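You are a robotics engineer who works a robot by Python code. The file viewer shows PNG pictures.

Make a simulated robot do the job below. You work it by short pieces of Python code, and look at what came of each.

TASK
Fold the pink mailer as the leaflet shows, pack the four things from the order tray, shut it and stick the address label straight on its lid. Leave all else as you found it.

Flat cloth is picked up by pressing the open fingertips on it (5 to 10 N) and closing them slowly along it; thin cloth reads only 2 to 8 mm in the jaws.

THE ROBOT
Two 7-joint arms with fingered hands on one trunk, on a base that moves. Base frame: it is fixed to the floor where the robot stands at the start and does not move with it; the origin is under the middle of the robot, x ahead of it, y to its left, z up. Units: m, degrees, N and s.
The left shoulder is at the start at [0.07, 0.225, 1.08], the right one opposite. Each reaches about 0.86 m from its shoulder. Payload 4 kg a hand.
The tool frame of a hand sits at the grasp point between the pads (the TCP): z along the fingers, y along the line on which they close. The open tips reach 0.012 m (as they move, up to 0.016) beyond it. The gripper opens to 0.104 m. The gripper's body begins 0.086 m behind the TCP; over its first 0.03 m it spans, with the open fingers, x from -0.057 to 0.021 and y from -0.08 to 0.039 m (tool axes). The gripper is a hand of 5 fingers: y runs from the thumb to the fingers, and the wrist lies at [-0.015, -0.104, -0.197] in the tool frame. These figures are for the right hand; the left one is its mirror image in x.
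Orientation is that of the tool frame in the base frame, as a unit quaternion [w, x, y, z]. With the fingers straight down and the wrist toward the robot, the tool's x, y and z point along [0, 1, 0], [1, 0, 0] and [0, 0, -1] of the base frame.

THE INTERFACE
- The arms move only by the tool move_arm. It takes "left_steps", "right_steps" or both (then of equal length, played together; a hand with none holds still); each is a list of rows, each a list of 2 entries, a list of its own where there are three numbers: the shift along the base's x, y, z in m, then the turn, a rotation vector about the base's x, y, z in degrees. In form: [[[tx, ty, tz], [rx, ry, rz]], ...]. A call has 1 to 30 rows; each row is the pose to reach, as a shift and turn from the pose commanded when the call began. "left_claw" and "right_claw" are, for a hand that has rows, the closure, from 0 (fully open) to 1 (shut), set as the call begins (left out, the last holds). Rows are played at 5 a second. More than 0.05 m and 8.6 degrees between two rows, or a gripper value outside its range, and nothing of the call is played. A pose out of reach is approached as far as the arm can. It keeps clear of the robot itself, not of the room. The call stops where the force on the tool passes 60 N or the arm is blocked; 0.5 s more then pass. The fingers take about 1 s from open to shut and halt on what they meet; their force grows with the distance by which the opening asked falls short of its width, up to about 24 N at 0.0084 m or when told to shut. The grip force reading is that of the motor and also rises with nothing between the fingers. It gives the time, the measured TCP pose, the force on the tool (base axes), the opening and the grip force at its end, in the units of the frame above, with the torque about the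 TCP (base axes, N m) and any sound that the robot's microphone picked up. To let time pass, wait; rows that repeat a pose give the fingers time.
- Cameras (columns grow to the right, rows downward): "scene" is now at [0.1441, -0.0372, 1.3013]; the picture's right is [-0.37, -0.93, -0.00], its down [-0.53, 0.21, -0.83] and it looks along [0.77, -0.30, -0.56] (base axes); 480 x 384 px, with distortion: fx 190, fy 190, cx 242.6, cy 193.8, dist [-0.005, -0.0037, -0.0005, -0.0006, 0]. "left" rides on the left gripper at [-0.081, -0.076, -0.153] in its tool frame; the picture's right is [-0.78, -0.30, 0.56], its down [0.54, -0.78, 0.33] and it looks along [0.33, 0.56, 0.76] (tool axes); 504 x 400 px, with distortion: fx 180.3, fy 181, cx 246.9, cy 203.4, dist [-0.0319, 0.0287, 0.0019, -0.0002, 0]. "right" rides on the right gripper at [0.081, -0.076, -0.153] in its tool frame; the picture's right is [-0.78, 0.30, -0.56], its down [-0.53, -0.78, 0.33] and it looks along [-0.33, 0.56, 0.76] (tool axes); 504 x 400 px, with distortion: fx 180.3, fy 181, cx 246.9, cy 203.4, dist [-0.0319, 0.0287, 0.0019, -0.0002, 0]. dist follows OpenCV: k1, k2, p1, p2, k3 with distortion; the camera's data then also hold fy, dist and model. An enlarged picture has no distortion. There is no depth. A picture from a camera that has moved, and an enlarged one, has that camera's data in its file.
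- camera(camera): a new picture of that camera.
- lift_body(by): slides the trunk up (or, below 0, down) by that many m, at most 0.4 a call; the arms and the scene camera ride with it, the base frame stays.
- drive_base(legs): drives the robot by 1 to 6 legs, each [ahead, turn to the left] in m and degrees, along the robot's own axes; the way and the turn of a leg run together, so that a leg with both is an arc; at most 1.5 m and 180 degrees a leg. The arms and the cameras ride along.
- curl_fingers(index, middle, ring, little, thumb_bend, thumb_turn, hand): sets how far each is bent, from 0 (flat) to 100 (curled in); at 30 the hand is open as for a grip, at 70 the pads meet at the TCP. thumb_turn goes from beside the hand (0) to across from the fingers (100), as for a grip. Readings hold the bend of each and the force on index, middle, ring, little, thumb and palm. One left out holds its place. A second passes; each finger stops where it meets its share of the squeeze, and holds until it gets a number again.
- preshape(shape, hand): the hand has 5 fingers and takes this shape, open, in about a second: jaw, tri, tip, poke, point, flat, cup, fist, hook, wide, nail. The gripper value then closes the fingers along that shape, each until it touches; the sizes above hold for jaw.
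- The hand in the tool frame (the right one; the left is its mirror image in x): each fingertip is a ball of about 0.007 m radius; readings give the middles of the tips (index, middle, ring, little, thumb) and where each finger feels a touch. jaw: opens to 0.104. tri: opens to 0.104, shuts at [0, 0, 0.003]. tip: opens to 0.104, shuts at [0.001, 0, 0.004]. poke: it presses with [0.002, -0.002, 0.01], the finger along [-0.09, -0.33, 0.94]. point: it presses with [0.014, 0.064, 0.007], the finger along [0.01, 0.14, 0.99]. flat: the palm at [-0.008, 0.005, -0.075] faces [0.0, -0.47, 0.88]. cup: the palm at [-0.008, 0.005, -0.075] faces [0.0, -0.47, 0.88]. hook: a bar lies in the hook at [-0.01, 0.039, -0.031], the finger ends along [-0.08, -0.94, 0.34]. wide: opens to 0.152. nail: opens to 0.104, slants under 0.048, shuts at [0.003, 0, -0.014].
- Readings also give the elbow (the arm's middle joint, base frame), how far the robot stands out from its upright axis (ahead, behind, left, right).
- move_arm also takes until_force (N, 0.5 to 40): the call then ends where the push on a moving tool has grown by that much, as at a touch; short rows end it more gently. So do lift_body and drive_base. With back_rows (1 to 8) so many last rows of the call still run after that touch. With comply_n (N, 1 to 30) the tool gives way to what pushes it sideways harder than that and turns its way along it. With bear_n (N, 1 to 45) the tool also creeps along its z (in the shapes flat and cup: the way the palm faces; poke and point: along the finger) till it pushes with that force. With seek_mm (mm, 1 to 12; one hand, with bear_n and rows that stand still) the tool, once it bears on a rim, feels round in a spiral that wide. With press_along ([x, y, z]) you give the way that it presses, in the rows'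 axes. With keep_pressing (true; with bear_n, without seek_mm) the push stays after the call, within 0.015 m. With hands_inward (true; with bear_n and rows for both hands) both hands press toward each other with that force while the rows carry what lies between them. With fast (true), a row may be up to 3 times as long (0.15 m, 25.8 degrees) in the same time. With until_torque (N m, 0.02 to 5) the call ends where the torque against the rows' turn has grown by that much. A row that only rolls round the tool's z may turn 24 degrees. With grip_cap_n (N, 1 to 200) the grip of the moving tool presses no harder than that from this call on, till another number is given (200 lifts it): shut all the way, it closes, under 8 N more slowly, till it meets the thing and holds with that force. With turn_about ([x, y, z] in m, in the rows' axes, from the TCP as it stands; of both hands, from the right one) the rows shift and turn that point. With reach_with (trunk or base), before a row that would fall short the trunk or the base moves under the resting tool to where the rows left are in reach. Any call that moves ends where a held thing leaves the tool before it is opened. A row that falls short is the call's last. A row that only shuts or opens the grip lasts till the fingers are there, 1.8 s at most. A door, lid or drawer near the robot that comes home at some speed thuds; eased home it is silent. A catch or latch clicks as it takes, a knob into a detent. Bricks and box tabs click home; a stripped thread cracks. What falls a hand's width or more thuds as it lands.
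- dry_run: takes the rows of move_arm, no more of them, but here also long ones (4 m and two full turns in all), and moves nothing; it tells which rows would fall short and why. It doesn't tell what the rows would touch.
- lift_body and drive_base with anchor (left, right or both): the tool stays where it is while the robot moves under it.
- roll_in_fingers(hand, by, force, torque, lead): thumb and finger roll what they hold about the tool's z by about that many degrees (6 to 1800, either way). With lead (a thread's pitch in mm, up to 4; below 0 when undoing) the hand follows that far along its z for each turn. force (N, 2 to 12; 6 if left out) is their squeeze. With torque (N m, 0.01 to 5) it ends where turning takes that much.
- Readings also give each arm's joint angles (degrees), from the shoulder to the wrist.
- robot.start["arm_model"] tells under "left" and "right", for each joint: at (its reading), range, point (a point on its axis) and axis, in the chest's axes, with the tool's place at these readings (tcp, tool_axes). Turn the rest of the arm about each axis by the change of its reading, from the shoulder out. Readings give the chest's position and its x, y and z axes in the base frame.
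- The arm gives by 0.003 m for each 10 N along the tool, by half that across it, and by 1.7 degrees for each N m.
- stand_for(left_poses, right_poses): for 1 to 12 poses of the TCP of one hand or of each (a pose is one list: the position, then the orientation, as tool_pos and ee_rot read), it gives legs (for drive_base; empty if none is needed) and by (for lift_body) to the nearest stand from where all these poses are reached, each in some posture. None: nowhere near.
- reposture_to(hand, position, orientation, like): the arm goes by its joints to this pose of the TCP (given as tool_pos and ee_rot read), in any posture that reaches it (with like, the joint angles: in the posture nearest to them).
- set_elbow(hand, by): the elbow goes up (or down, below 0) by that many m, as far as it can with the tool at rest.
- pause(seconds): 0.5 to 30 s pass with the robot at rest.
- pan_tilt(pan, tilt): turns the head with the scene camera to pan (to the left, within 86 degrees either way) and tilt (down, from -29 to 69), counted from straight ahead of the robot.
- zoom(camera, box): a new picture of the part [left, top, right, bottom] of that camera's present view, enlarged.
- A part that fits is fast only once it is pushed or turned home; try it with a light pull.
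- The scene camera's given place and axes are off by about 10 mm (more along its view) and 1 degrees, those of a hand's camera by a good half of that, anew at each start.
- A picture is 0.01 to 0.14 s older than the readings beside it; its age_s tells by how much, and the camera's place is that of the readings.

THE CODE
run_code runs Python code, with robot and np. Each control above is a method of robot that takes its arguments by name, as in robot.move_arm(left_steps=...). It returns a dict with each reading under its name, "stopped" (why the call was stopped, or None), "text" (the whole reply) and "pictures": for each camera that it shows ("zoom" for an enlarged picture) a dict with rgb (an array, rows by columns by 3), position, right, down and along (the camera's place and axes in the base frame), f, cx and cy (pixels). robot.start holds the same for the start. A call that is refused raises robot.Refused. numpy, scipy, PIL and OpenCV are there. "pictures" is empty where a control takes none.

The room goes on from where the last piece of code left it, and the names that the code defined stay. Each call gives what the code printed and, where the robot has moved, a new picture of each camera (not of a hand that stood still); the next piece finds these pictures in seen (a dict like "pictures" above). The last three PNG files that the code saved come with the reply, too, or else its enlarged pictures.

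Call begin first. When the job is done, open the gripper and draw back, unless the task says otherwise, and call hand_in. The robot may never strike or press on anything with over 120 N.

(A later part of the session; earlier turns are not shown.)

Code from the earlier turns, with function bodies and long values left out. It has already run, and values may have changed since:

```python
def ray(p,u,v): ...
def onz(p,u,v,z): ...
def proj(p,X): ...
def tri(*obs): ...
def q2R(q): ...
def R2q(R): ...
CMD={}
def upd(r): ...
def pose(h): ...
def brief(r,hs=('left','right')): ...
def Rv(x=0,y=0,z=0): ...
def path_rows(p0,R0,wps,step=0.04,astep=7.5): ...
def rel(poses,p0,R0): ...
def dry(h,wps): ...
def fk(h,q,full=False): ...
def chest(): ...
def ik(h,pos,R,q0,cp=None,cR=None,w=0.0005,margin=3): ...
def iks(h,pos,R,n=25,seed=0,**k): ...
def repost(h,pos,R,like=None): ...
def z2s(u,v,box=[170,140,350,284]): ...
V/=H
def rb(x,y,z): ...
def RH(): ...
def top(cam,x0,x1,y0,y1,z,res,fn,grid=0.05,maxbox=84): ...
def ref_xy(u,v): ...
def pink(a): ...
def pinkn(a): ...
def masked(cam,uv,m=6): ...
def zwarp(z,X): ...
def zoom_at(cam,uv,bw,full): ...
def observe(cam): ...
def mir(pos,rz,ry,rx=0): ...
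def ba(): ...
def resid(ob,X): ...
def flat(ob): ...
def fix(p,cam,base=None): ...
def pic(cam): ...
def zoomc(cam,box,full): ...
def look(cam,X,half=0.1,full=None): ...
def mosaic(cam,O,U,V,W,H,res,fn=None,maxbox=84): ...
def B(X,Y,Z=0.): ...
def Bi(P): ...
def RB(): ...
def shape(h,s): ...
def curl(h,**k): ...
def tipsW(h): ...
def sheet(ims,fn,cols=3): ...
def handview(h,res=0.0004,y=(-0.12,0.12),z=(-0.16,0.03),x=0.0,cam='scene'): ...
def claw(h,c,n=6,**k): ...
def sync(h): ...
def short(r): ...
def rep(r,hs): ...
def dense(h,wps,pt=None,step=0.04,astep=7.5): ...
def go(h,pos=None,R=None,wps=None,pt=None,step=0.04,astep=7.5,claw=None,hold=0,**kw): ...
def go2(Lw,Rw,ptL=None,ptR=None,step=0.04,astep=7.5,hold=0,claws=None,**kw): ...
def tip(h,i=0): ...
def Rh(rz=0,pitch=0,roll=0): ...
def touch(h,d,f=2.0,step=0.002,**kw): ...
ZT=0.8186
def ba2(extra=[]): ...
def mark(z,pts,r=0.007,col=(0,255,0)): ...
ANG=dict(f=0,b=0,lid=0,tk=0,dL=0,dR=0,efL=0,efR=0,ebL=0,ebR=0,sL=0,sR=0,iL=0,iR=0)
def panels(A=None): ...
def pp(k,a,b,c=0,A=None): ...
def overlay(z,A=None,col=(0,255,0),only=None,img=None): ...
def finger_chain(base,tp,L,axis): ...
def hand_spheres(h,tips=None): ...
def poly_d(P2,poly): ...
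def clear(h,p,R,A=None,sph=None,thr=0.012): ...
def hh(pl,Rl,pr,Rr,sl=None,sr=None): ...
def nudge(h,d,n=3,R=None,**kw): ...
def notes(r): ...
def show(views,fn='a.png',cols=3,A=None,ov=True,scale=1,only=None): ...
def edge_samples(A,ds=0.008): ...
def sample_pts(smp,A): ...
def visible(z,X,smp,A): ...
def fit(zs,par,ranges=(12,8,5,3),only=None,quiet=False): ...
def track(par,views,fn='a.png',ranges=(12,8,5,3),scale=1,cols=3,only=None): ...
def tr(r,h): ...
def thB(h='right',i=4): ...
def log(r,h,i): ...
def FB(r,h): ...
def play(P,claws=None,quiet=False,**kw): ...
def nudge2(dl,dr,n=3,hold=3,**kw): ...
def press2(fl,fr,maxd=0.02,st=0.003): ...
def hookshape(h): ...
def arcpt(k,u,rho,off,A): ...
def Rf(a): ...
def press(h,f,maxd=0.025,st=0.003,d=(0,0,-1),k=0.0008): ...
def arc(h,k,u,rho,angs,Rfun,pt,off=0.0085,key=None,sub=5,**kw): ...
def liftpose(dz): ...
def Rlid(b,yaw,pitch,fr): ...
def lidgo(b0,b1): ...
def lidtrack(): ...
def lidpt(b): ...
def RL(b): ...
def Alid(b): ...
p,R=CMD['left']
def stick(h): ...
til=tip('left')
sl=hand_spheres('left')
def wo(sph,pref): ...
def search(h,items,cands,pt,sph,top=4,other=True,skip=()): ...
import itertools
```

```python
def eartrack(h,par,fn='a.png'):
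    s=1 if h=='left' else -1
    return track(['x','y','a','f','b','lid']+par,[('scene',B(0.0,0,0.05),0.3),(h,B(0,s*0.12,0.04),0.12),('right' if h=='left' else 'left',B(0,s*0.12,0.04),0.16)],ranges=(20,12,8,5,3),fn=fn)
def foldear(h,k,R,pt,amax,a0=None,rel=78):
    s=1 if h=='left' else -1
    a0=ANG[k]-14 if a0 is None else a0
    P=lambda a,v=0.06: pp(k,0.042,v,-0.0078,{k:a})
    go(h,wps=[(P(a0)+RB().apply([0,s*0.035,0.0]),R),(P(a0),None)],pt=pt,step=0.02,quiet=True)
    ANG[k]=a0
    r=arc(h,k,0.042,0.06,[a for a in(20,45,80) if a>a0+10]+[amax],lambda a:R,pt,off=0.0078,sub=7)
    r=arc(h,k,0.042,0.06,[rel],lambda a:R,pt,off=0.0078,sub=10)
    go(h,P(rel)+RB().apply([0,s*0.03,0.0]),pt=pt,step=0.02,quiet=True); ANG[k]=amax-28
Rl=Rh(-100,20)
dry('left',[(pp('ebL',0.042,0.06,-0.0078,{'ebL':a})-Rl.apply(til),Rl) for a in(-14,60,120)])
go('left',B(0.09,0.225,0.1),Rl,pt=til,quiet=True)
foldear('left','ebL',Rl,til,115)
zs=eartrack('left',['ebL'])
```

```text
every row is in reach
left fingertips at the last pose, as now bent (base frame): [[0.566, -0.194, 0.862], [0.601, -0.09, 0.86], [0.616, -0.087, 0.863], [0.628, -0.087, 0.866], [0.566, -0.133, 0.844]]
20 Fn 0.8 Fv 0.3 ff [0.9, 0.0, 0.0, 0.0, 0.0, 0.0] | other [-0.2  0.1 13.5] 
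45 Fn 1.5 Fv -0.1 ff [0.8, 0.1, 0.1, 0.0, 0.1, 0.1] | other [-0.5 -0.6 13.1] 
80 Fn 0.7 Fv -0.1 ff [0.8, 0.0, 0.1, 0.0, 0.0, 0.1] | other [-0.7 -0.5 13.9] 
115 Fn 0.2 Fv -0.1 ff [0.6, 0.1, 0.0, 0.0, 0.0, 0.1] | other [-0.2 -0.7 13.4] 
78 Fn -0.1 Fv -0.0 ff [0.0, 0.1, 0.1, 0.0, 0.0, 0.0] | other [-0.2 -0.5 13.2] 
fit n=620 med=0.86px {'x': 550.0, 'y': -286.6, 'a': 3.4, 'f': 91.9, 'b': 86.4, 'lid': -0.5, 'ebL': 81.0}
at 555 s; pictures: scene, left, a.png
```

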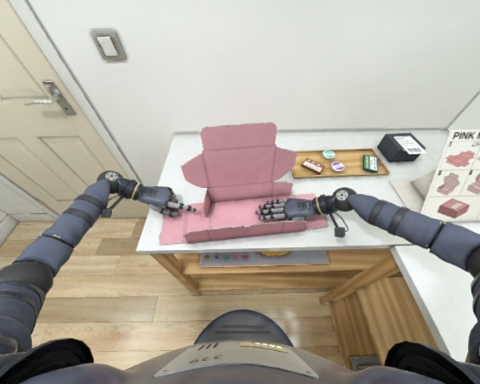

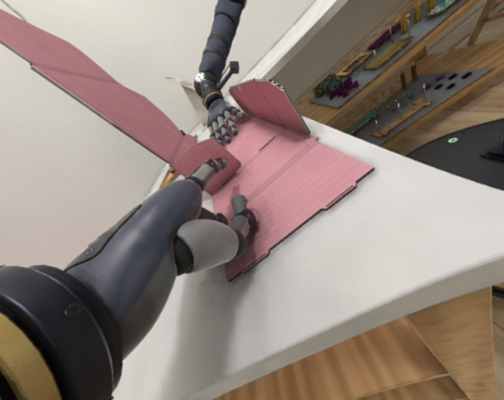

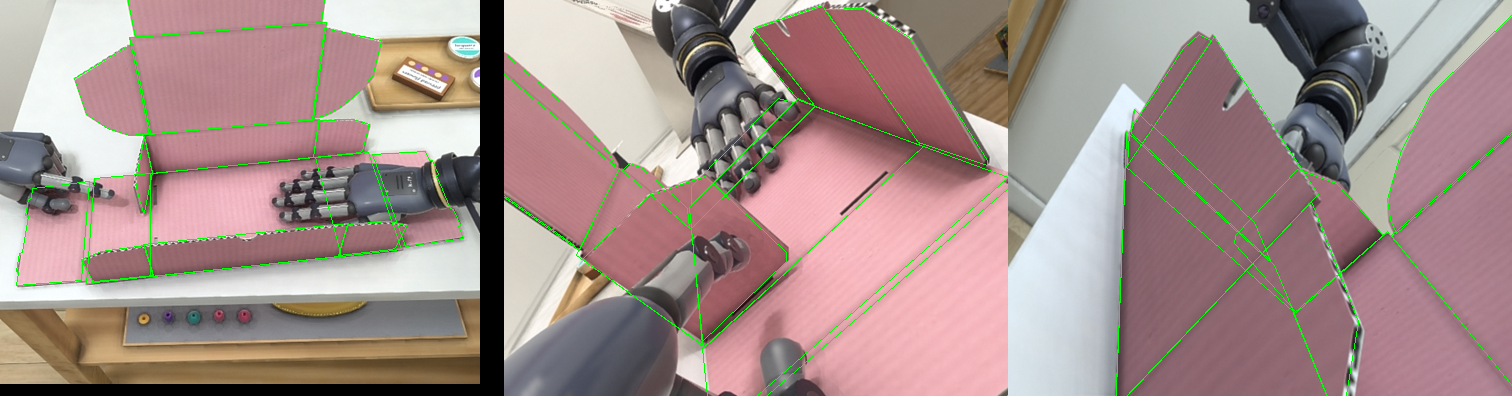

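```python
foldear('left','ebL',Rl,til,121,a0=75,rel=80)
Rl=Rh(-80,20)
go('left',wps=[(B(0.0,0.215,0.06),None),(B(-0.095,0.225,0.06),Rl)],pt=til,quiet=True)
foldear('left','efL',Rl,til,121,rel=80)
ANG.update(ebL=86,efL=86)
zs=eartrack('left',['ebL','efL'])
```

```text
121 Fn 0.5 Fv -0.2 ff [0.8, 0.0, 0.0, 0.1, 0.0, 0.1] | other [-0.2  0.1 13.5] 
80 Fn 0.1 Fv -0.3 ff [0.0, 0.1, 0.1, 0.0, 0.0, 0.0] | other [-0.6 -0.8 13.1] 
20 Fn 1.8 Fv -0.0 ff [1.8, 0.0, 0.0, 0.0, 0.0, 0.0] | other [-0.3  0.2 13.5] 
45 Fn 1.9 Fv -0.2 ff [2.8, 0.1, 0.0, 0.1, 0.1, 0.0] | other [ 2.6 -2.4 12.8] 
80 Fn 6.9 Fv -4.3 ff [5.2, 0.1, 0.0, 0.0, 0.0, 0.0] | other [ 4.9 -4.1 14.3] 
121 Fn 14.5 Fv -8.6 ff [0.0, 8.7, 12.0, 0.0, 0.1, 0.0] | other [ 0.2 -9.  14.3] 
80 Fn 0.3 Fv -0.6 ff [1.2, 0.0, 0.1, 0.0, 0.0, 0.0] | other [ 0.6 -3.3 12.6] 
fit n=483 med=0.60px {'x': 571.1, 'y': -301.3, 'a': -12.5, 'f': 96.1, 'b': 84.3, 'lid': -0.1, 'ebL': 87.2, 'efL': 90.5}
at 577 s; pictures: scene, right, left, a.png
```

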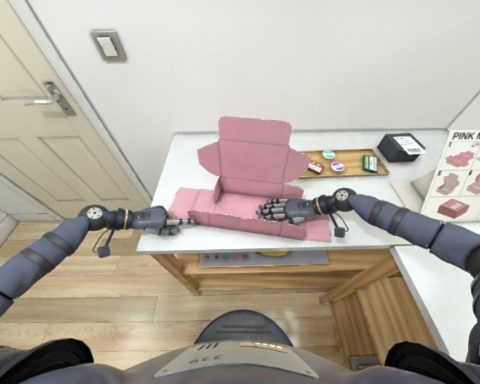

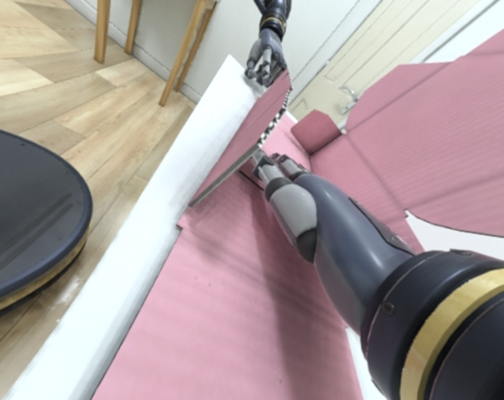

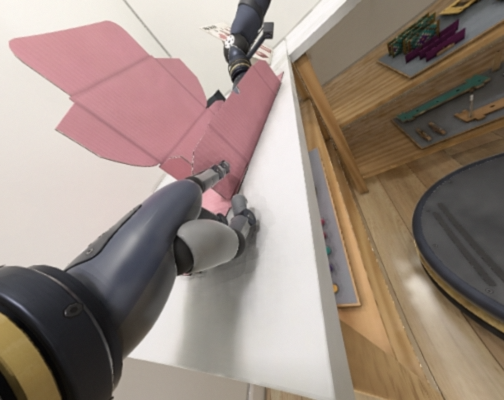

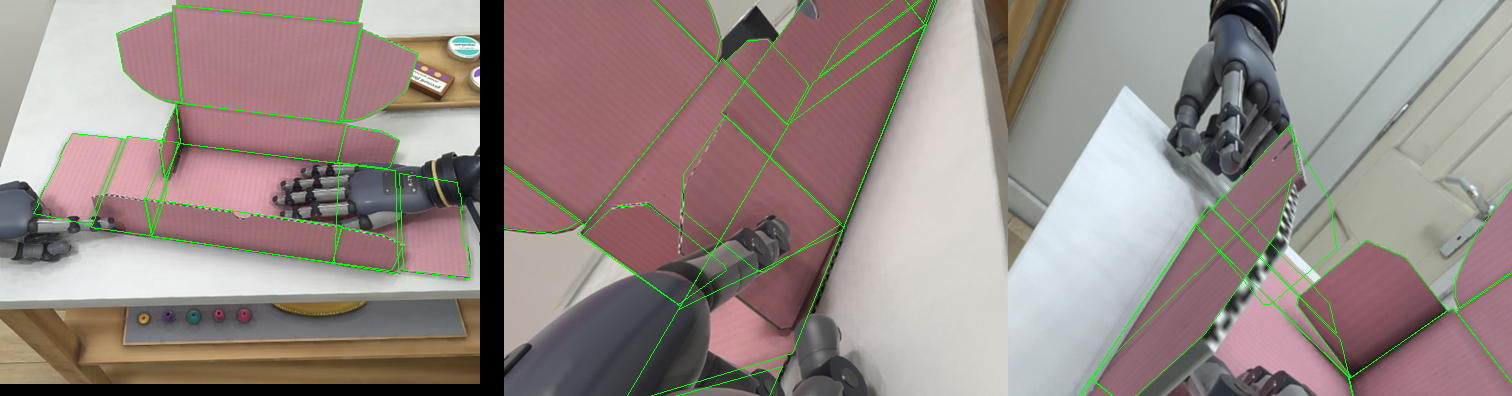

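```python
sync('left')
go('left',CMD['left'][0]+np.array([-0.04,0.03,0.01]),step=0.02,quiet=True)
ANG.update(efL=10,efR=0)
zs=track(['x','y','a','f','b','lid','ebL','efL','efR','ebR','sL'],[('scene',B(0.0,0,0.05),0.3),('left',B(-0.07,0.15,0.03),0.1),('right',B(-0.06,0.12,0.04),0.16)],ranges=(20,12,8,5,3))
sheet([look('left',B(-0.078,0.16,0.0),0.05)['rgb'],look('scene',B(-0.078,0.16,0.02),0.08)['rgb']],'b.png')
```

```text
fit n=472 med=0.54px {'x': 571.7, 'y': -301.5, 'a': -12.2, 'f': 95.3, 'b': 84.1, 'lid': 0.5, 'ebL': 87.1, 'efL': 3.4, 'efR': -0.5, 'ebR': 3.4, 'sL': 0.8}
at 578 s; pictures: scene, right, left, a.png, b.png
```

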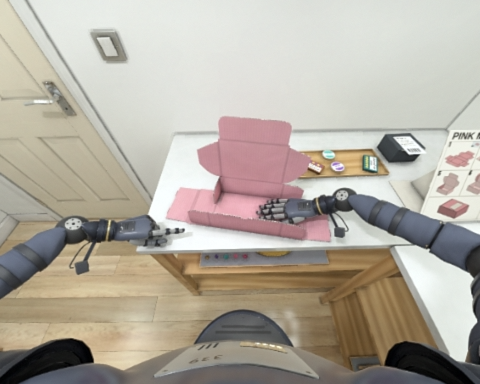

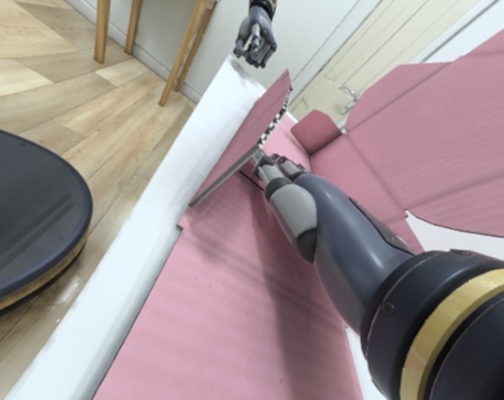

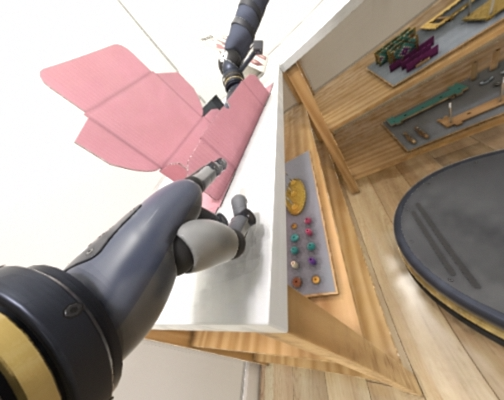

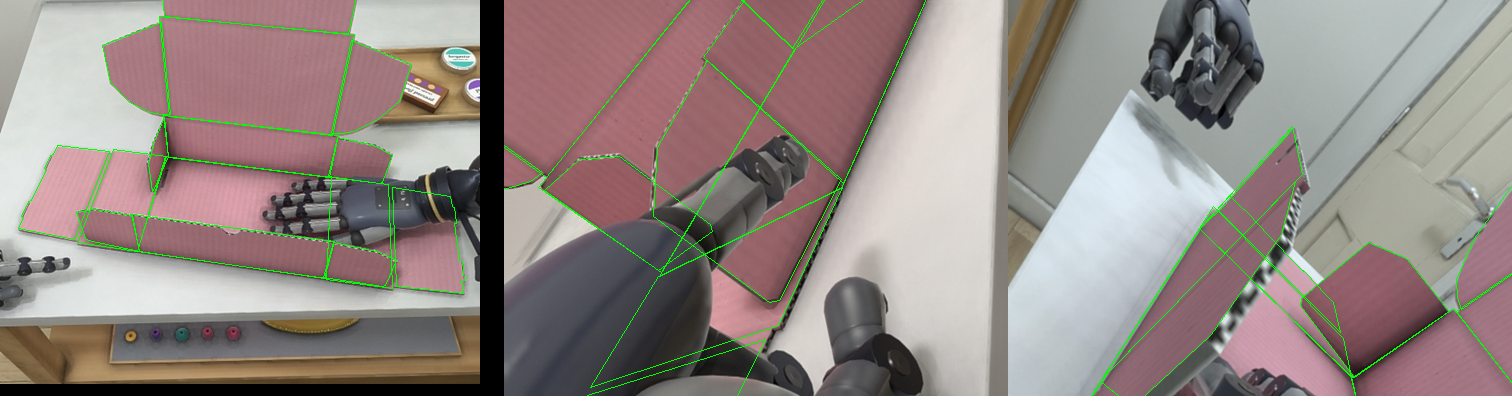

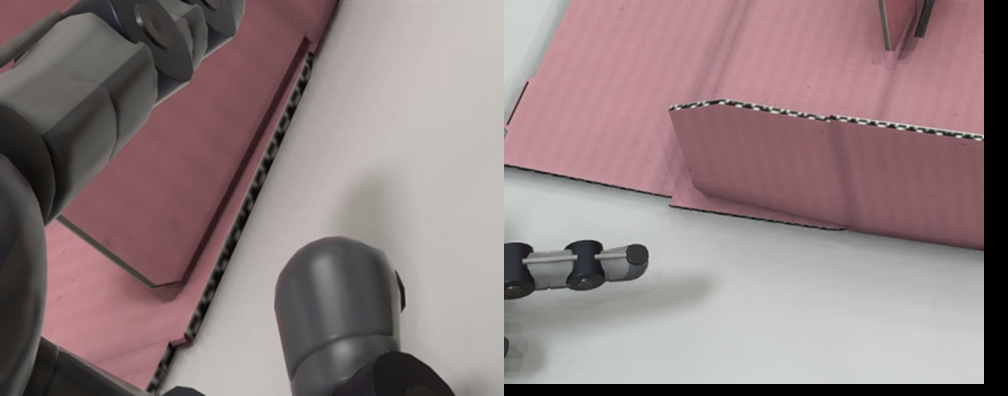

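```python
sync('right')
go('right',CMD['right'][0]+[0,0,0.012],step=0.004,quiet=True)
go('right',CMD['right'][0]+RB().apply([-0.002,0,0.11]),step=0.02,quiet=True)
go('right',B(-0.01,-0.05,0.13),Rh(85,0),quiet=True)
shape('right','jaw')
ALL=['x','y','a','f','b','lid','ebL','efL','efR','ebR','dL','dR']
zs=track(ALL,[('scene',B(0.0,0,0.07),0.3),('left',B(-0.03,0.1,0.05),0.16),('right',B(-0.0,0.05,0.04),0.2)],ranges=(12,8,5,3))
```

```text
right jaw [30.0, 29.0, 27.0, 25.0, 33.0, 91.0] [[0.0059, 0.0602, 0.0021], [-0.011, 0.0616, 0.0044], [-0.0281, 0.0649, -0.0004], [-0.0449, 0.0615, -0.0218], [0.0092, -0.0535, 0.0038]] 0.0971
fit n=588 med=0.49px {'x': 568.0, 'y': -303.0, 'a': -12.3, 'f': 97.6, 'b': 84.8, 'lid': -0.7, 'ebL': 87.5, 'efL': -0.1, 'efR': -2.6, 'ebR': 4.2, 'dL': 17.5, 'dR': 0.4}
at 583 s; pictures: scene, right, a.png
```

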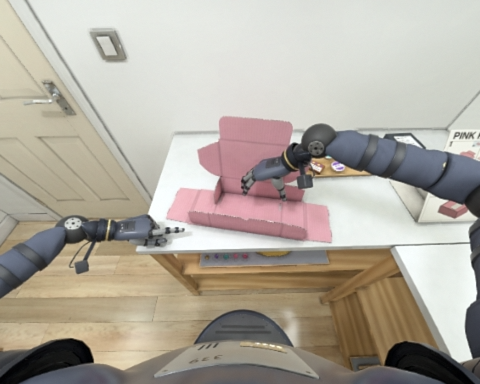

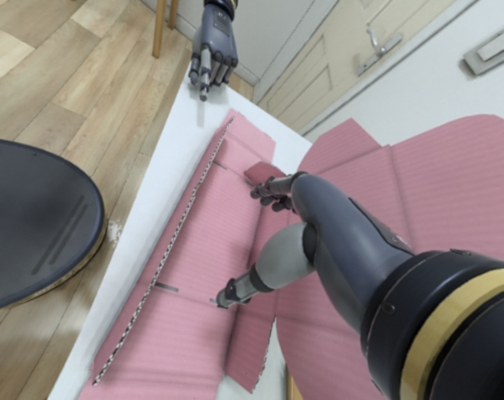

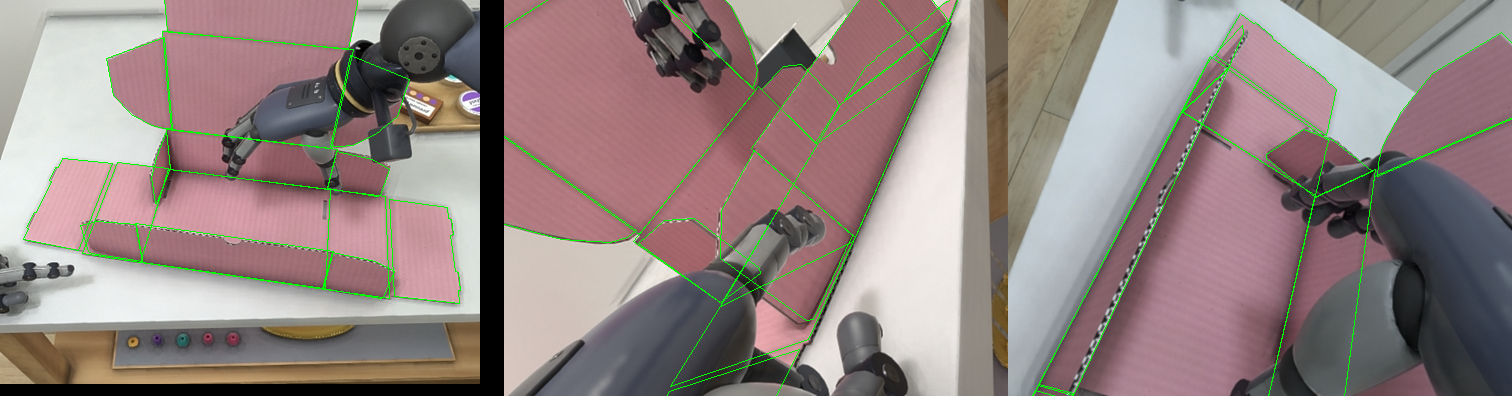

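```python
def holdbase(h,X,Y,R,f=18,z0=0.022):
    go(h,wps=[(B(X,Y,0.11),R),(B(X,Y,z0),None)],step=0.02,hold=2,quiet=True); return press(h,f)
holdbase('right',0.0,-0.03,Rh(88,1))
items=[({'f':a},pp('f',0.07,0.064,0.0078,{'f':a})) for a in(100,80,60,50)]
res=search('left',items,list(itertools.product((-70,-80,-90,-100),(-25,-10,5,20),(0,-15,15))),til,wo(sl,'idx2'))
```

```text
t591 | r tcpB [-0.0006 -0.0302  0.0133] idxB [-0.0051  0.0291  0.013 ] F [-2.6 -6.4 20.7] ff [0.1, 16.6, 0.0, 0.0, 4.2, 0.0] w 0.0939 
   >> right_touch: [-, [-0.0094, 0.0619, 0.0117], -, -, [0.0023, -0.062, 0.0077]]
(2, (-100, 5, -15), (0, 'f', 'idx1+'))
(1, (-80, -25, -15), (0, 'f', 'idx1+'))
(1, (-90, -25, -15), (0, 'f', 'idx1+'))
(1, (-100, -25, -15), (0, 'f', 'idx1+'))
at 591 s; pictures: scene, right
```

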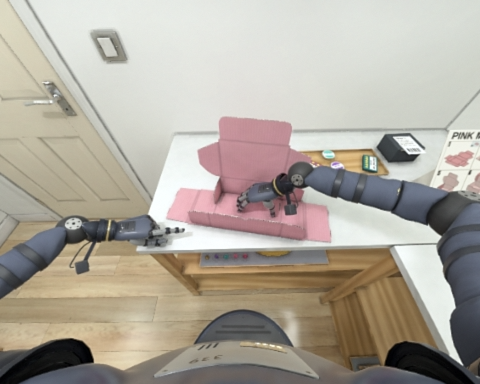

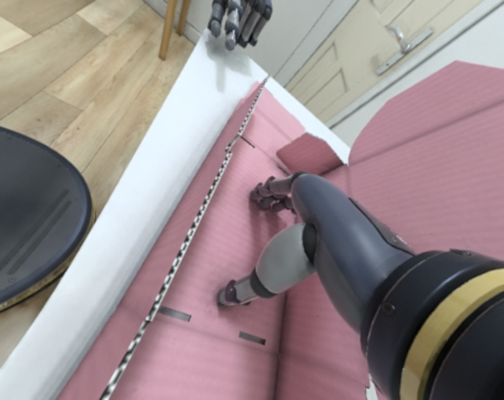

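```python
class Guard(Exception): pass
def arc(h,k,u,rho,angs,Rfun,pt,off=0.0085,key=None,sub=5,fmax=5,chunk=16,extra=None,**kw):
    key=key or k; a0=ANG[key]; oh='left' if h=='right' else 'right'; out=[]
    for a1 in angs:
      m=max(1,int(np.ceil(abs(a1-a0)/chunk)))
      for a in np.linspace(a0,a1,m+1)[1:]:
        n=max(1,int(np.ceil(abs(a-a0)/sub)))
        wps=[(arcpt(k,u,rho(b) if callable(rho) else rho,off,{key:b,**(extra(b) if extra else {})}),Rfun(b)) for b in np.linspace(a0,a,n+1)[1:]]
        r=go(h,wps=wps,pt=pt,hold=3,quiet=True,**kw); ANG[key]=a0=float(a)
        if extra: ANG.update(extra(a))
        ff=r[h+'_finger forces']; F=FB(r,h)
        out.append('%.0f:%s'%(a,'/'.join('%s%.1f'%('imrltp'[i],f) for i,f in enumerate(ff) if f>0.25) or '-'))
        if short(r) or np.linalg.norm(F)>fmax+1 or max(ff)>fmax:
            print(k,' '.join(out),'F',F.round(1),'other',FB(r,oh).round(1),r['stopped']); raise Guard('force or reach')
    print(k,' '.join(out),'| other',FB(r,oh).round(1)); return r
Rl=Rh(-80,-25,-15); P=lambda a: pp('f',0.07,0.066,0.0078,{'f':a})
dry('left',[(P(a)-Rl.apply(til),Rl) for a in(108,55)])
go('left',wps=[(B(-0.13,0.2,0.14),None),(P(108)+[0,0,0.06],Rl),(P(108),None)],pt=til,step=0.025,hold=2)
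ANG['f']=108
r=arc('left','f',0.07,0.066,[62],lambda a:Rl,til,off=-0.0078)
zs=track(['x','y','a','f'],[('scene',B(0.0,0,0.07),0.3),('right',B(-0.07,0.05,0.04),0.2)],ranges=(12,8,5,3),fn=None)
ANG['f']=62
r=arc('left','f',0.07,0.066,[104],lambda a:Rl,til,off=-0.0078)
ANG['f']=92
zs=track(['x','y','a','f'],[('scene',B(0.0,0,0.07),0.3),('right',B(-0.07,0.05,0.04),0.2)],ranges=(12,8,5,3))
```

```text
every row is in reach
left fingertips at the last pose, as now bent (base frame): [[0.477, -0.213, 0.879], [0.52, -0.135, 0.944], [0.536, -0.135, 0.946], [0.549, -0.137, 0.946], [0.48, -0.156, 0.909]]
t598 | l tcpB [-0.0512  0.1674  0.0767] idxB [-0.0515  0.0677  0.0613] F [ 0.2 -0.2 -0. ] ff [0.0, 0.0, 0.0, 0.0, 0.0, 0.0] w 0.0501 
   >> right_touch: [-, [-0.0091, 0.0624, 0.011], -, -, [0.0033, -0.0626, 0.0076]]
f 93:- 77:i0.7 62:i0.4 | other [-2.2 -5.7 20.8]
fit n=373 med=0.53px {'x': 569.7, 'y': -302.7, 'a': -12.4, 'f': 65.8}
f 76:- 90:- 104:- | other [-2.2 -6.2 21.1]
fit n=333 med=0.57px {'x': 569.4, 'y': -302.8, 'a': -12.3, 'f': 88.0}
at 612 s; pictures: scene, left, a.png
```

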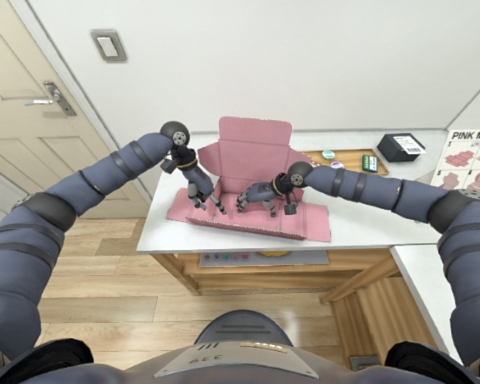

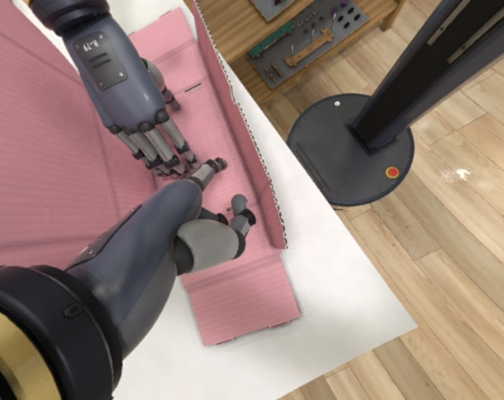

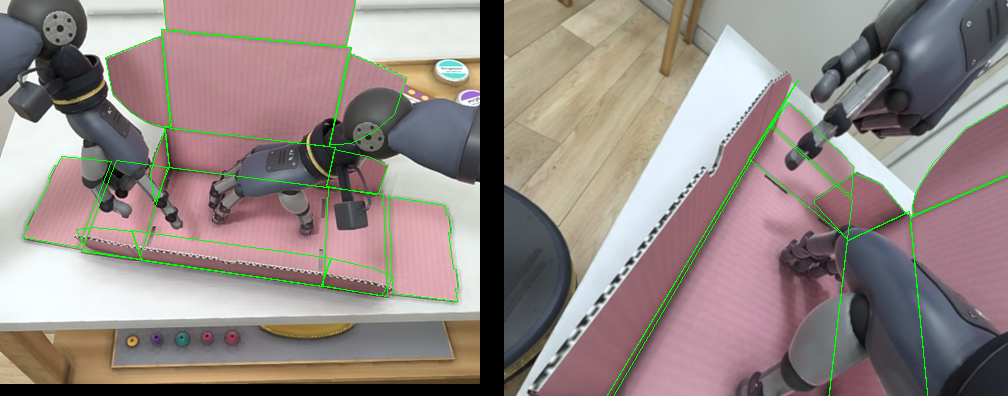

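```python
ANG['f']=72
zs=track(['f'],[('scene',B(0.0,0,0.07),0.3),('right',B(-0.07,0.05,0.04),0.2),('left',B(-0.07,0.05,0.04),0.2)],ranges=(16,12,8,5,3),fn=None)
zs=track(['x','y','a','f','b','efL'],[('scene',B(0.0,0,0.07),0.3),('right',B(-0.07,0.05,0.04),0.2),('left',B(-0.07,0.05,0.04),0.2)],ranges=(8,5,3))
items=[({'efL':a},pp('efL',0.036,0.06,-0.0078,{'efL':a})) for a in(-12,0,30,60,90,122)]
res=search('left',items,list(itertools.product((-55,-65,-80,-90),(0,10,20),(0,))),til,wo(sl,'idx2'))
```

```text
fit n=474 med=1.00px {'f': 75.9}
fit n=469 med=0.54px {'x': 570.2, 'y': -302.7, 'a': -12.3, 'f': 74.6, 'b': 85.2, 'efL': 4.5}
(-1, (-55, 10, 0), (0, 'efL', 'idx1-'))
(-1, (-55, 20, 0), (0, 'table', 'th1'))
(-1, (-65, 20, 0), (0, 'table', 'th1'))
(-2, (-55, 0, 0), (0, 'efL', 'idx1-'))
at 618 s; pictures: a.png
```

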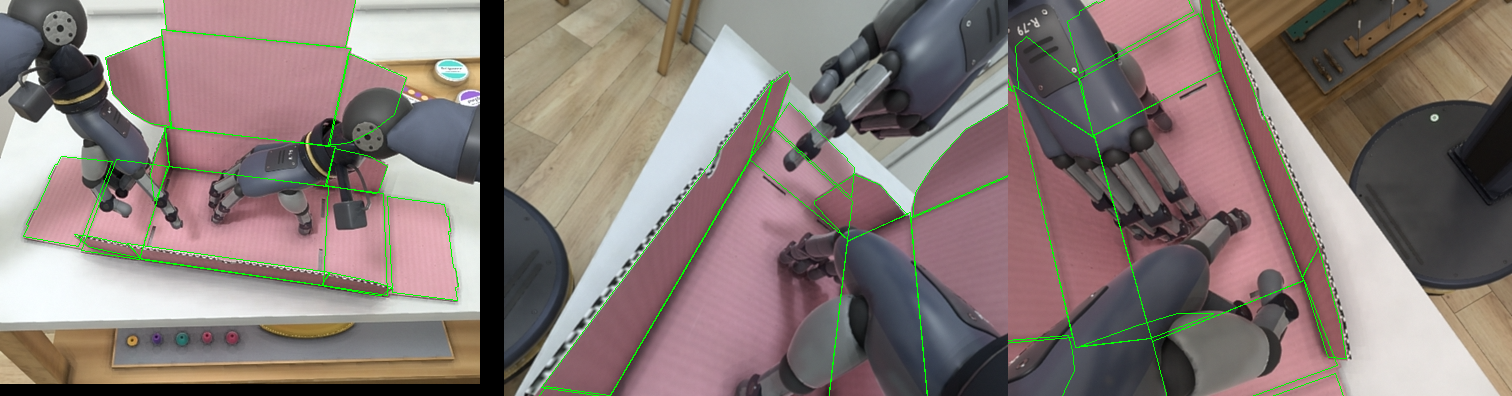

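```python
items=[({'f':a},pp('f',0.05,0.062,-0.0078,{'f':a})) for a in(68,90,120)]
res=search('left',items,list(itertools.product((-20,-35,-50),(5,15),(0,))),til,wo(sl,'idx2'),top=2)
Rl=Rh(-35,12); P=lambda a: pp('f',0.05,0.062,-0.0078,{'f':a})
dry('left',[(P(a)-Rl.apply(til),Rl) for a in(62,120)])
go('left',wps=[(B(-0.06,0.07,0.13),None),(P(62)+RB().apply([-0.02,0,0.06]),Rl),(P(62)+RB().apply([-0.01,0,0]),None)],pt=til,step=0.025,hold=2,quiet=True)
ANG['f']=64
r=arc('left','f',0.05,0.062,[117],lambda a:Rl,til,off=0.0078)
V=[('scene',B(0.0,0,0.07),0.3),('right',B(-0.07,0.05,0.04),0.2),('left',B(-0.07,0.05,0.04),0.2)]
zs=track(['x','y','a','f'],V,ranges=(12,8,5,3),fn=None)
ANG['f']=117
r=arc('left','f',0.05,0.062,[72],lambda a:Rl,til,off=0.0078)
ANG['f']=86
zs=track(['x','y','a','f'],V,ranges=(16,12,8,5,3))
```

```text
(4, (-20, 15, 0), (0, 'f', 'idx1-'))
(3, (-35, 15, 0), (0, 'f', 'idx1-'))
every row is in reach
left fingertips at the last pose, as now bent (base frame): [[0.529, -0.244, 0.878], [0.472, -0.15, 0.889], [0.481, -0.137, 0.894], [0.489, -0.128, 0.897], [0.481, -0.202, 0.868]]
   >> left hand out of reach, approached as far as the arm can: row 11 (row 11: joint 4 at its end (1 is at the shoulder); short by 0.009 m and 4.0 degrees)
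   >> right_touch: [-, [-0.0086, 0.0614, 0.011], -, -, [0.0026, -0.0628, 0.0079]]
f 77:i8.6 F [-1.2  1.2  8.1] other [-1.3 -4.8 20.2] None
Traceback (most recent call last):
  File "code79", line 8, in <module>
    r=arc('left','f',0.05,0.062,[117],lambda a:Rl,til,off=0.0078)
  File "code77", line 15, in arc
    print(k,' '.join(out),'F',F.round(1),'other',FB(r,oh).round(1),r['stopped']); raise Guard('force or reach')
                                                                                  ^^^^^^^^^^^^^^^^^^^^^^^^^^^^^
Guard: force or reach
at 625 s; pictures: scene, left
```

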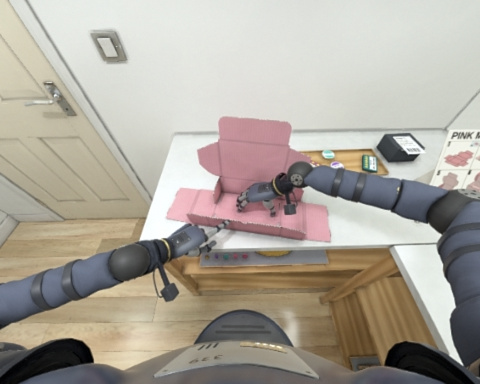

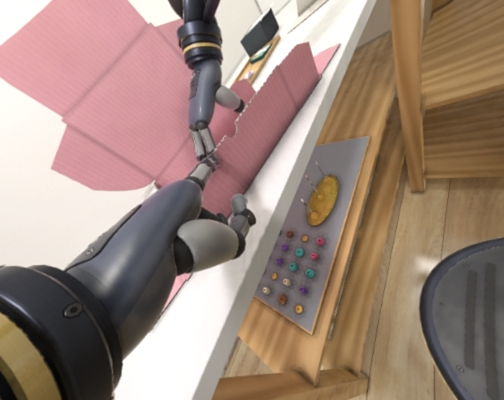

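```python
_play=play
def play(P,claws=None,quiet=False,allow=False,**kw):
    r=_play(P,claws,quiet,**kw)
    if not allow and ('out of reach' in r['text'] or (r['stopped'] and 'until_force' not in kw)): raise Guard('short: '+str(r['stopped']))
    return r
sync('left')
go('left',CMD['left'][0]+[0.0,0,0.03],step=0.01)
sync('right'); go('right',CMD['right'][0]+[0,0,0.01],quiet=True)
r=upd(robot.lift_body(by=0.09,anchor='both')); notes(r); print(r['chest position'],r['left_joint angles'],r['right_joint angles'])
for h in CMD: sync(h)
press('right',18)
ANG['f']=75
zs=track(['x','y','a','f'],V,ranges=(16,12,8,5,3))
```

```text
t628 | l tcpB [-0.163   0.1098  0.0459] idxB [-0.093   0.0535  0.0894] F [ 0.  -0.1  0.1] ff [0.0, 0.0, 0.0, 0.1, 0.0, 0.0] w 0.0507 
   >> right_touch: [-, [-0.009, 0.0632, 0.0107], -, -, [0.004, -0.0625, 0.0082]]
   >> right_touch: [-, [-0.0101, 0.0628, 0.0107], -, -, -]
[0.0718, -0.2556, 1.2871] [11.5, 57.4, -59.5, 127.8, 11.7, -36.4, 33.8] [59.9, 33.1, -92.2, 85.6, 88.0, -36.6, -36.3]
t635 | r tcpB [-0.0011 -0.03    0.0134] idxB [-0.0055  0.0293  0.013 ] F [-2.8 -5.  21.1] ff [0.0, 15.6, 0.1, 0.0, 5.6, 0.0] w 0.0927 
   >> right_touch: [-, [-0.0096, 0.0617, 0.011], -, -, [0.0033, -0.0653, 0.0069]]
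Traceback (most recent call last):
  File "code80", line 14, in <module>
    zs=track(['x','y','a','f'],V,ranges=(16,12,8,5,3))
  File "code32", line 72, in track
    zs=[look(*v) for v in views];fit(zs,par,ranges,only)
        ~~~~^^^^
TypeError: look() argument after * must be an iterable, not numpy.float64
at 636 s; pictures: scene, left
```

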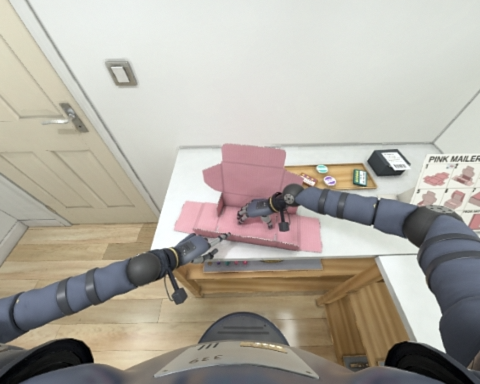

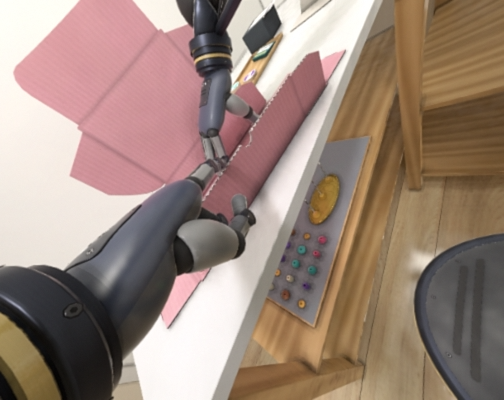

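```python
def VF(): return [('scene',B(0.0,0,0.07),0.28),('right',B(-0.07,0.05,0.04),0.2),('left',B(-0.07,0.0,0.04),0.2)]
zs=track(['x','y','a','f'],VF(),ranges=(16,12,8,5,3),fn=None)
Rl=Rh(-40,10); P=lambda a: pp('f',0.05,0.062,-0.0078,{'f':a})
a0=ANG['f']-10
go('left',wps=[(P(a0)+RB().apply([-0.015,0,0.035]),Rl),(P(a0)+RB().apply([-0.01,0,0]),None)],pt=til,step=0.02,hold=2,quiet=True)
ANG['f']=a0
r=arc('left','f',0.05,0.062,[117],lambda a:Rl,til,off=0.0078)
zs=track(['x','y','a','f'],VF(),ranges=(12,8,5,3),fn=None)
ANG['f']=117
r=arc('left','f',0.05,0.062,[72],lambda a:Rl,til,off=0.0078)
ANG['f']=86
zs=track(['x','y','a','f'],VF(),ranges=(16,12,8,5,3))
```

```text
fit n=470 med=0.67px {'x': 569.1, 'y': -302.6, 'a': -12.4, 'f': 80.6}
f 86:- 102:i0.8 117:i2.6 | other [-1.1 -4.  21.1]
fit n=442 med=0.49px {'x': 569.5, 'y': -302.6, 'a': -12.4, 'f': 116.0}
f 102:i0.7 87:- 72:- | other [-1.2 -3.4 20.7]
fit n=449 med=0.51px {'x': 569.7, 'y': -302.1, 'a': -12.3, 'f': 88.3}
at 658 s; pictures: scene, left, a.png
```

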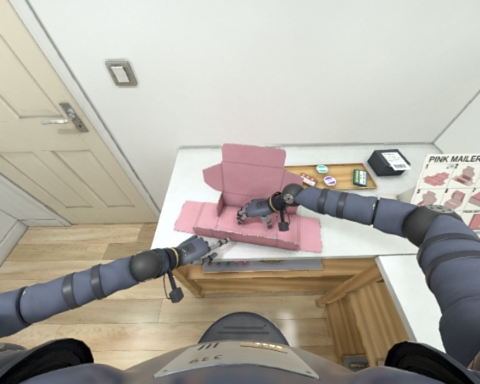

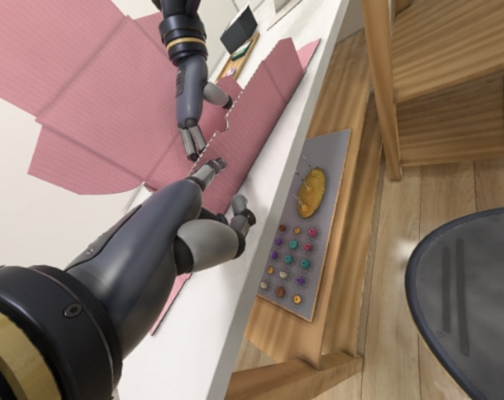

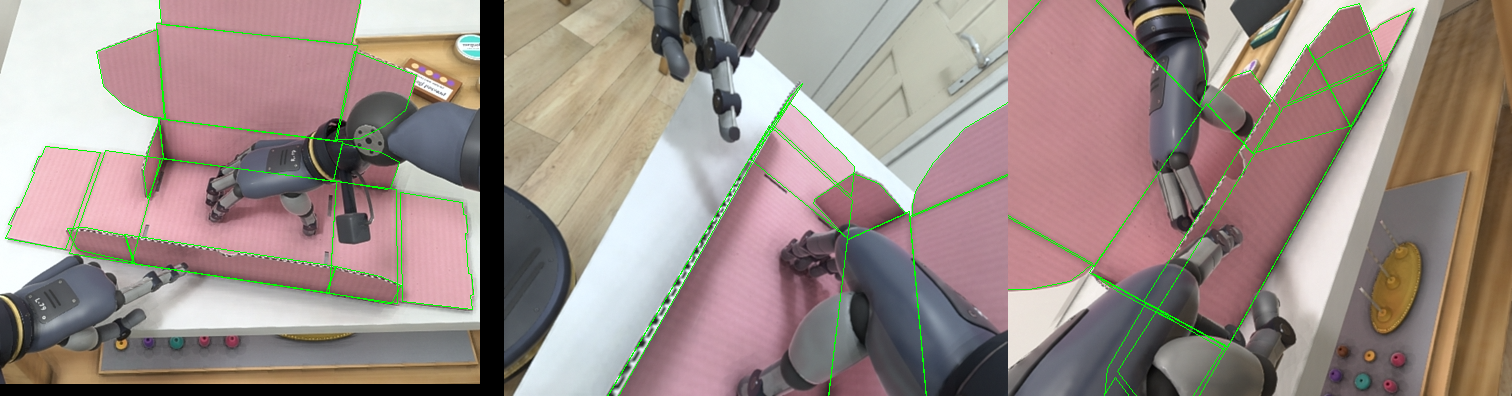

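```python
ANG['efL']=2
items=[({'efL':a},pp('efL',0.024,0.06,-0.0078,{'efL':a})) for a in(-12,0,30,60,90,122)]
res=search('left',items,list(itertools.product((-50,-60,-70,-80),(-5,3,10),(0,))),til,wo(sl,'idx2'),top=3)
Rl=Rh(*res[0][1]); P=lambda a: pp('efL',0.024,0.06,-0.0078,{'efL':a})
go('left',wps=[(B(-0.125,0.175,0.05),Rl),(P(-14),None)],pt=til,step=0.02,hold=2,quiet=True)
ANG['efL']=-14
r=arc('left','efL',0.024,0.06,[45],lambda a:Rl,til,off=0.0078,fmax=3.5,chunk=12)
zs=eartrack('left',['efL'])
```

```text
(2, (-50, 3, 0), (0, 'efL', 'idx1-'))
(2, (-50, 10, 0), (5, 'efL', 'idx1-'))
(2, (-60, 10, 0), (0, 'efL', 'idx1-'))
efL -2:- 10:i0.7 21:i1.1 33:i1.2 45:i0.8 | other [-1.5 -2.8 20.2]
fit n=423 med=0.60px {'x': 569.6, 'y': -302.0, 'a': -12.5, 'f': 88.5, 'b': 85.1, 'lid': -1.2, 'efL': 52.1}
at 673 s; pictures: scene, left, a.png
```

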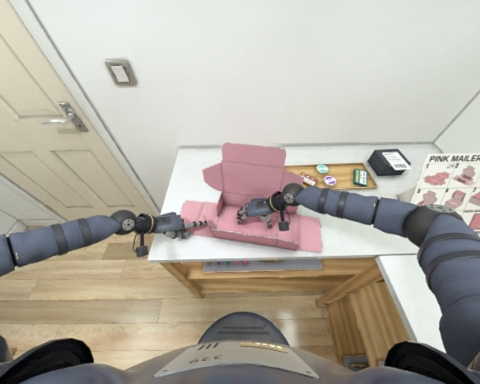

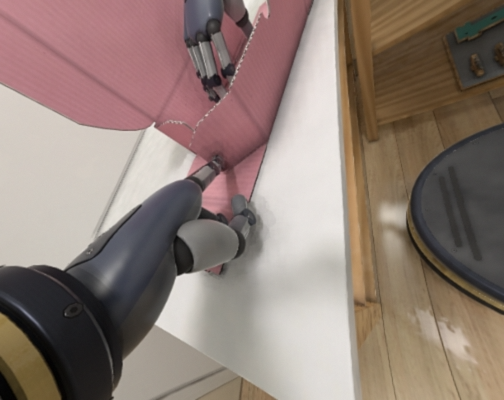

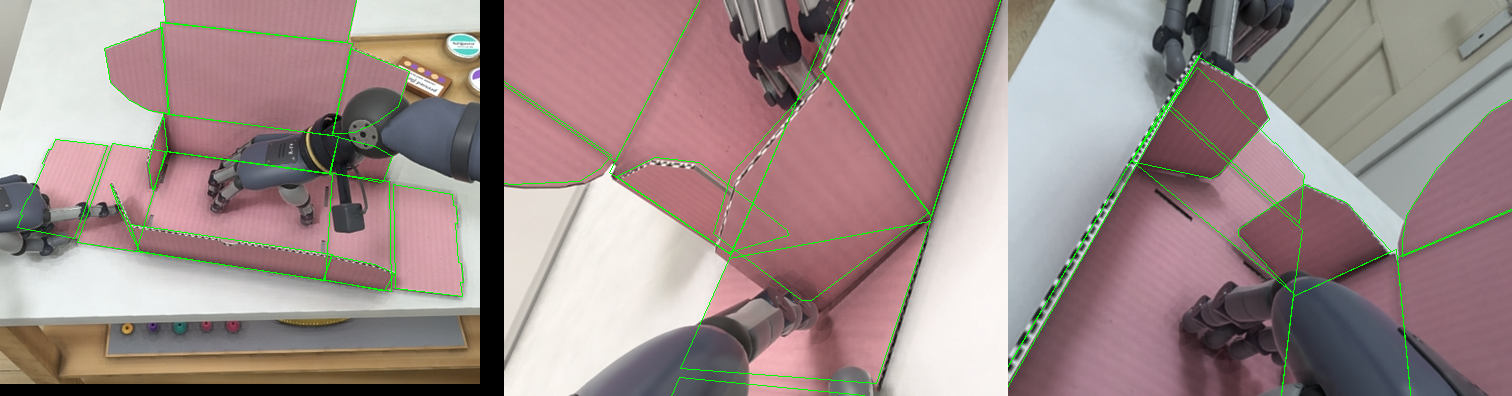

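```python
ANG['efL']=45
r=arc('left','efL',0.024,0.058,[115],lambda a:Rl,til,off=0.0078,fmax=3,chunk=14)
zs=eartrack('left',['efL'],fn=None); ANG['efL']=115
r=arc('left','efL',0.024,0.058,[72],lambda a:Rl,til,off=0.0078,fmax=3,chunk=22)
go('left',B(-0.04,0.18,0.05),pt=til,quiet=True)
ANG['efL']=86
zs=eartrack('left',['efL','ebL'])
```

```text
efL 59:i0.8 73:i0.7 87:i0.8 101:i0.4 115:i0.4 | other [-1.2 -2.7 20.3]
fit n=443 med=0.52px {'x': 570.7, 'y': -302.6, 'a': -12.5, 'f': 82.1, 'b': 85.2, 'lid': -1.0, 'efL': 115.2}
efL 94:i0.3 72:- | other [-0.8 -2.3 19.8]
fit n=471 med=0.55px {'x': 570.2, 'y': -301.7, 'a': -12.5, 'f': 81.9, 'b': 83.9, 'lid': 0.7, 'efL': 85.5, 'ebL': 85.5}
at 696 s; pictures: scene, left, a.png
```

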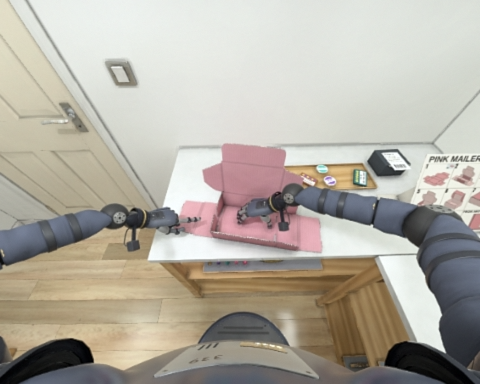

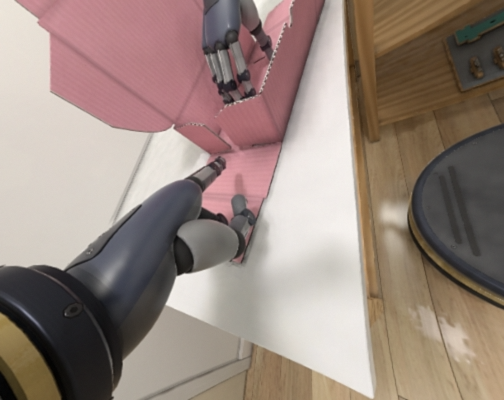

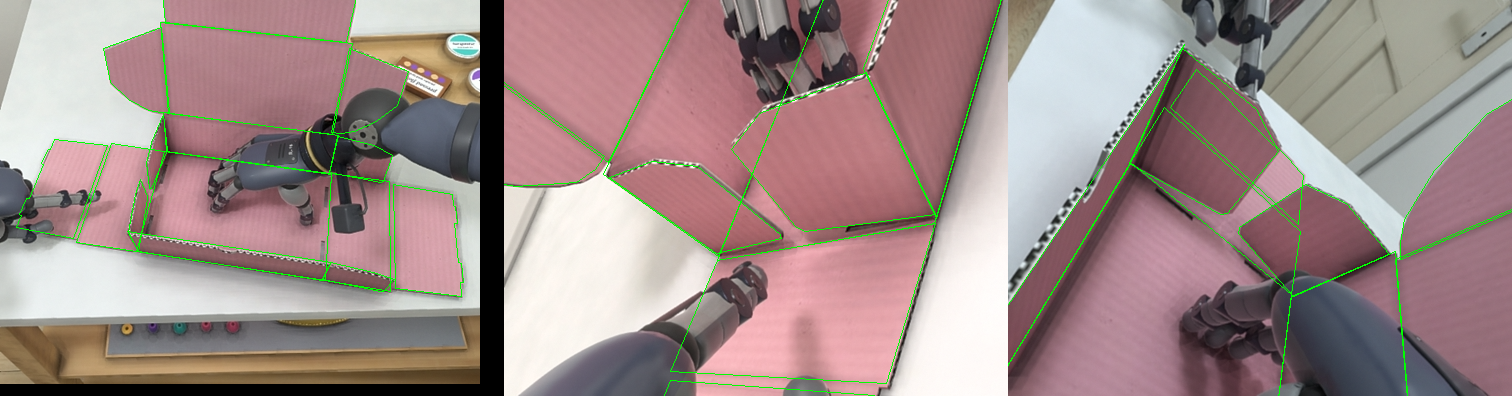

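```python
OBST={'tray':([0.718,-0.92,ZT],[0.905,-0.50,ZT+0.045]),'leaflet':([0.47,-1.3,ZT],[0.70,-0.872,1.09]),'printer':([0.78,-1.12,ZT],[0.93,-0.93,ZT+0.1]),'wall':([1.045,-1.5,0],[1.2,1,2.5])}
_clear=clear
def clear(h,p,R,A=None,sph=None,thr=0.012):
    sph=sph or hand_spheres(h); out=_clear(h,p,R,A,sph,thr); C,r_,nm=sph; W=p+R.apply(C)
    for k,(lo,hi) in OBST.items():
        d=np.linalg.norm(np.maximum(0,np.maximum(np.array(lo)-W,W-np.array(hi))),axis=1)-r_-0.01; i=d.argmin()
        if d[i]<thr: out[k]=(round(d[i]*1000),nm[i])
    return out
go('right',wps=[(CMD['right'][0]+[0,0,0.11],None),(B(-0.04,-0.2,0.15),Rh(85,15))],step=0.03,quiet=True)
go('left',wps=[(CMD['left'][0]+[0,0,0.1],None),(B(-0.01,0.08,0.15),Rh(-85,1))],quiet=True)
shape('left','jaw'); stick('right'); tir=tip('right'); sr=hand_spheres('right')
dry('left',[(B(0,0.02,0.02),Rh(-85,1))])
print(clear('left',B(0,0.02,0.013),Rh(-85,1)))
```

```text
left jaw [29.0, 33.0, 33.0, 42.0, 32.0, 96.0] [[-0.0057, 0.0605, 0.0025], [0.011, 0.0554, 0.005], [0.0279, 0.0547, 0.001], [0.0416, 0.0476, -0.0147], [-0.001, -0.0552, 0.0024]] 0.0994
right point [26.0, 96.0, 96.0, 96.0, 100.0, 60.0] [[0.0137, 0.062, 0.0007], [-0.0096, -0.0078, -0.0522], [-0.0248, -0.0115, -0.0556], [-0.0384, -0.0097, -0.0609], [0.0184, 0.0333, -0.0255]] 0.0
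right [20.0, 100.0, 99.0, 99.0, 99.0, 87.0] [[0.009, 0.0718, -0.0029], [-0.0099, -0.007, -0.0568], [-0.0253, -0.0096, -0.0619], [-0.0368, -0.0101, -0.0658], [0.0181, 0.0308, -0.0258]] [0.0, 0.0, 0.0, 0.1, 0.0, 0.1]
every row is in reach
left fingertips at the last pose, as now bent (base frame): [[0.56, -0.34, 0.837], [0.577, -0.342, 0.836], [0.593, -0.344, 0.839], [0.609, -0.342, 0.858], [0.581, -0.223, 0.836]]
{'table': (2, 'th2'), 'base': (0, 'th2+')}
at 707 s; pictures: scene, right, left
```

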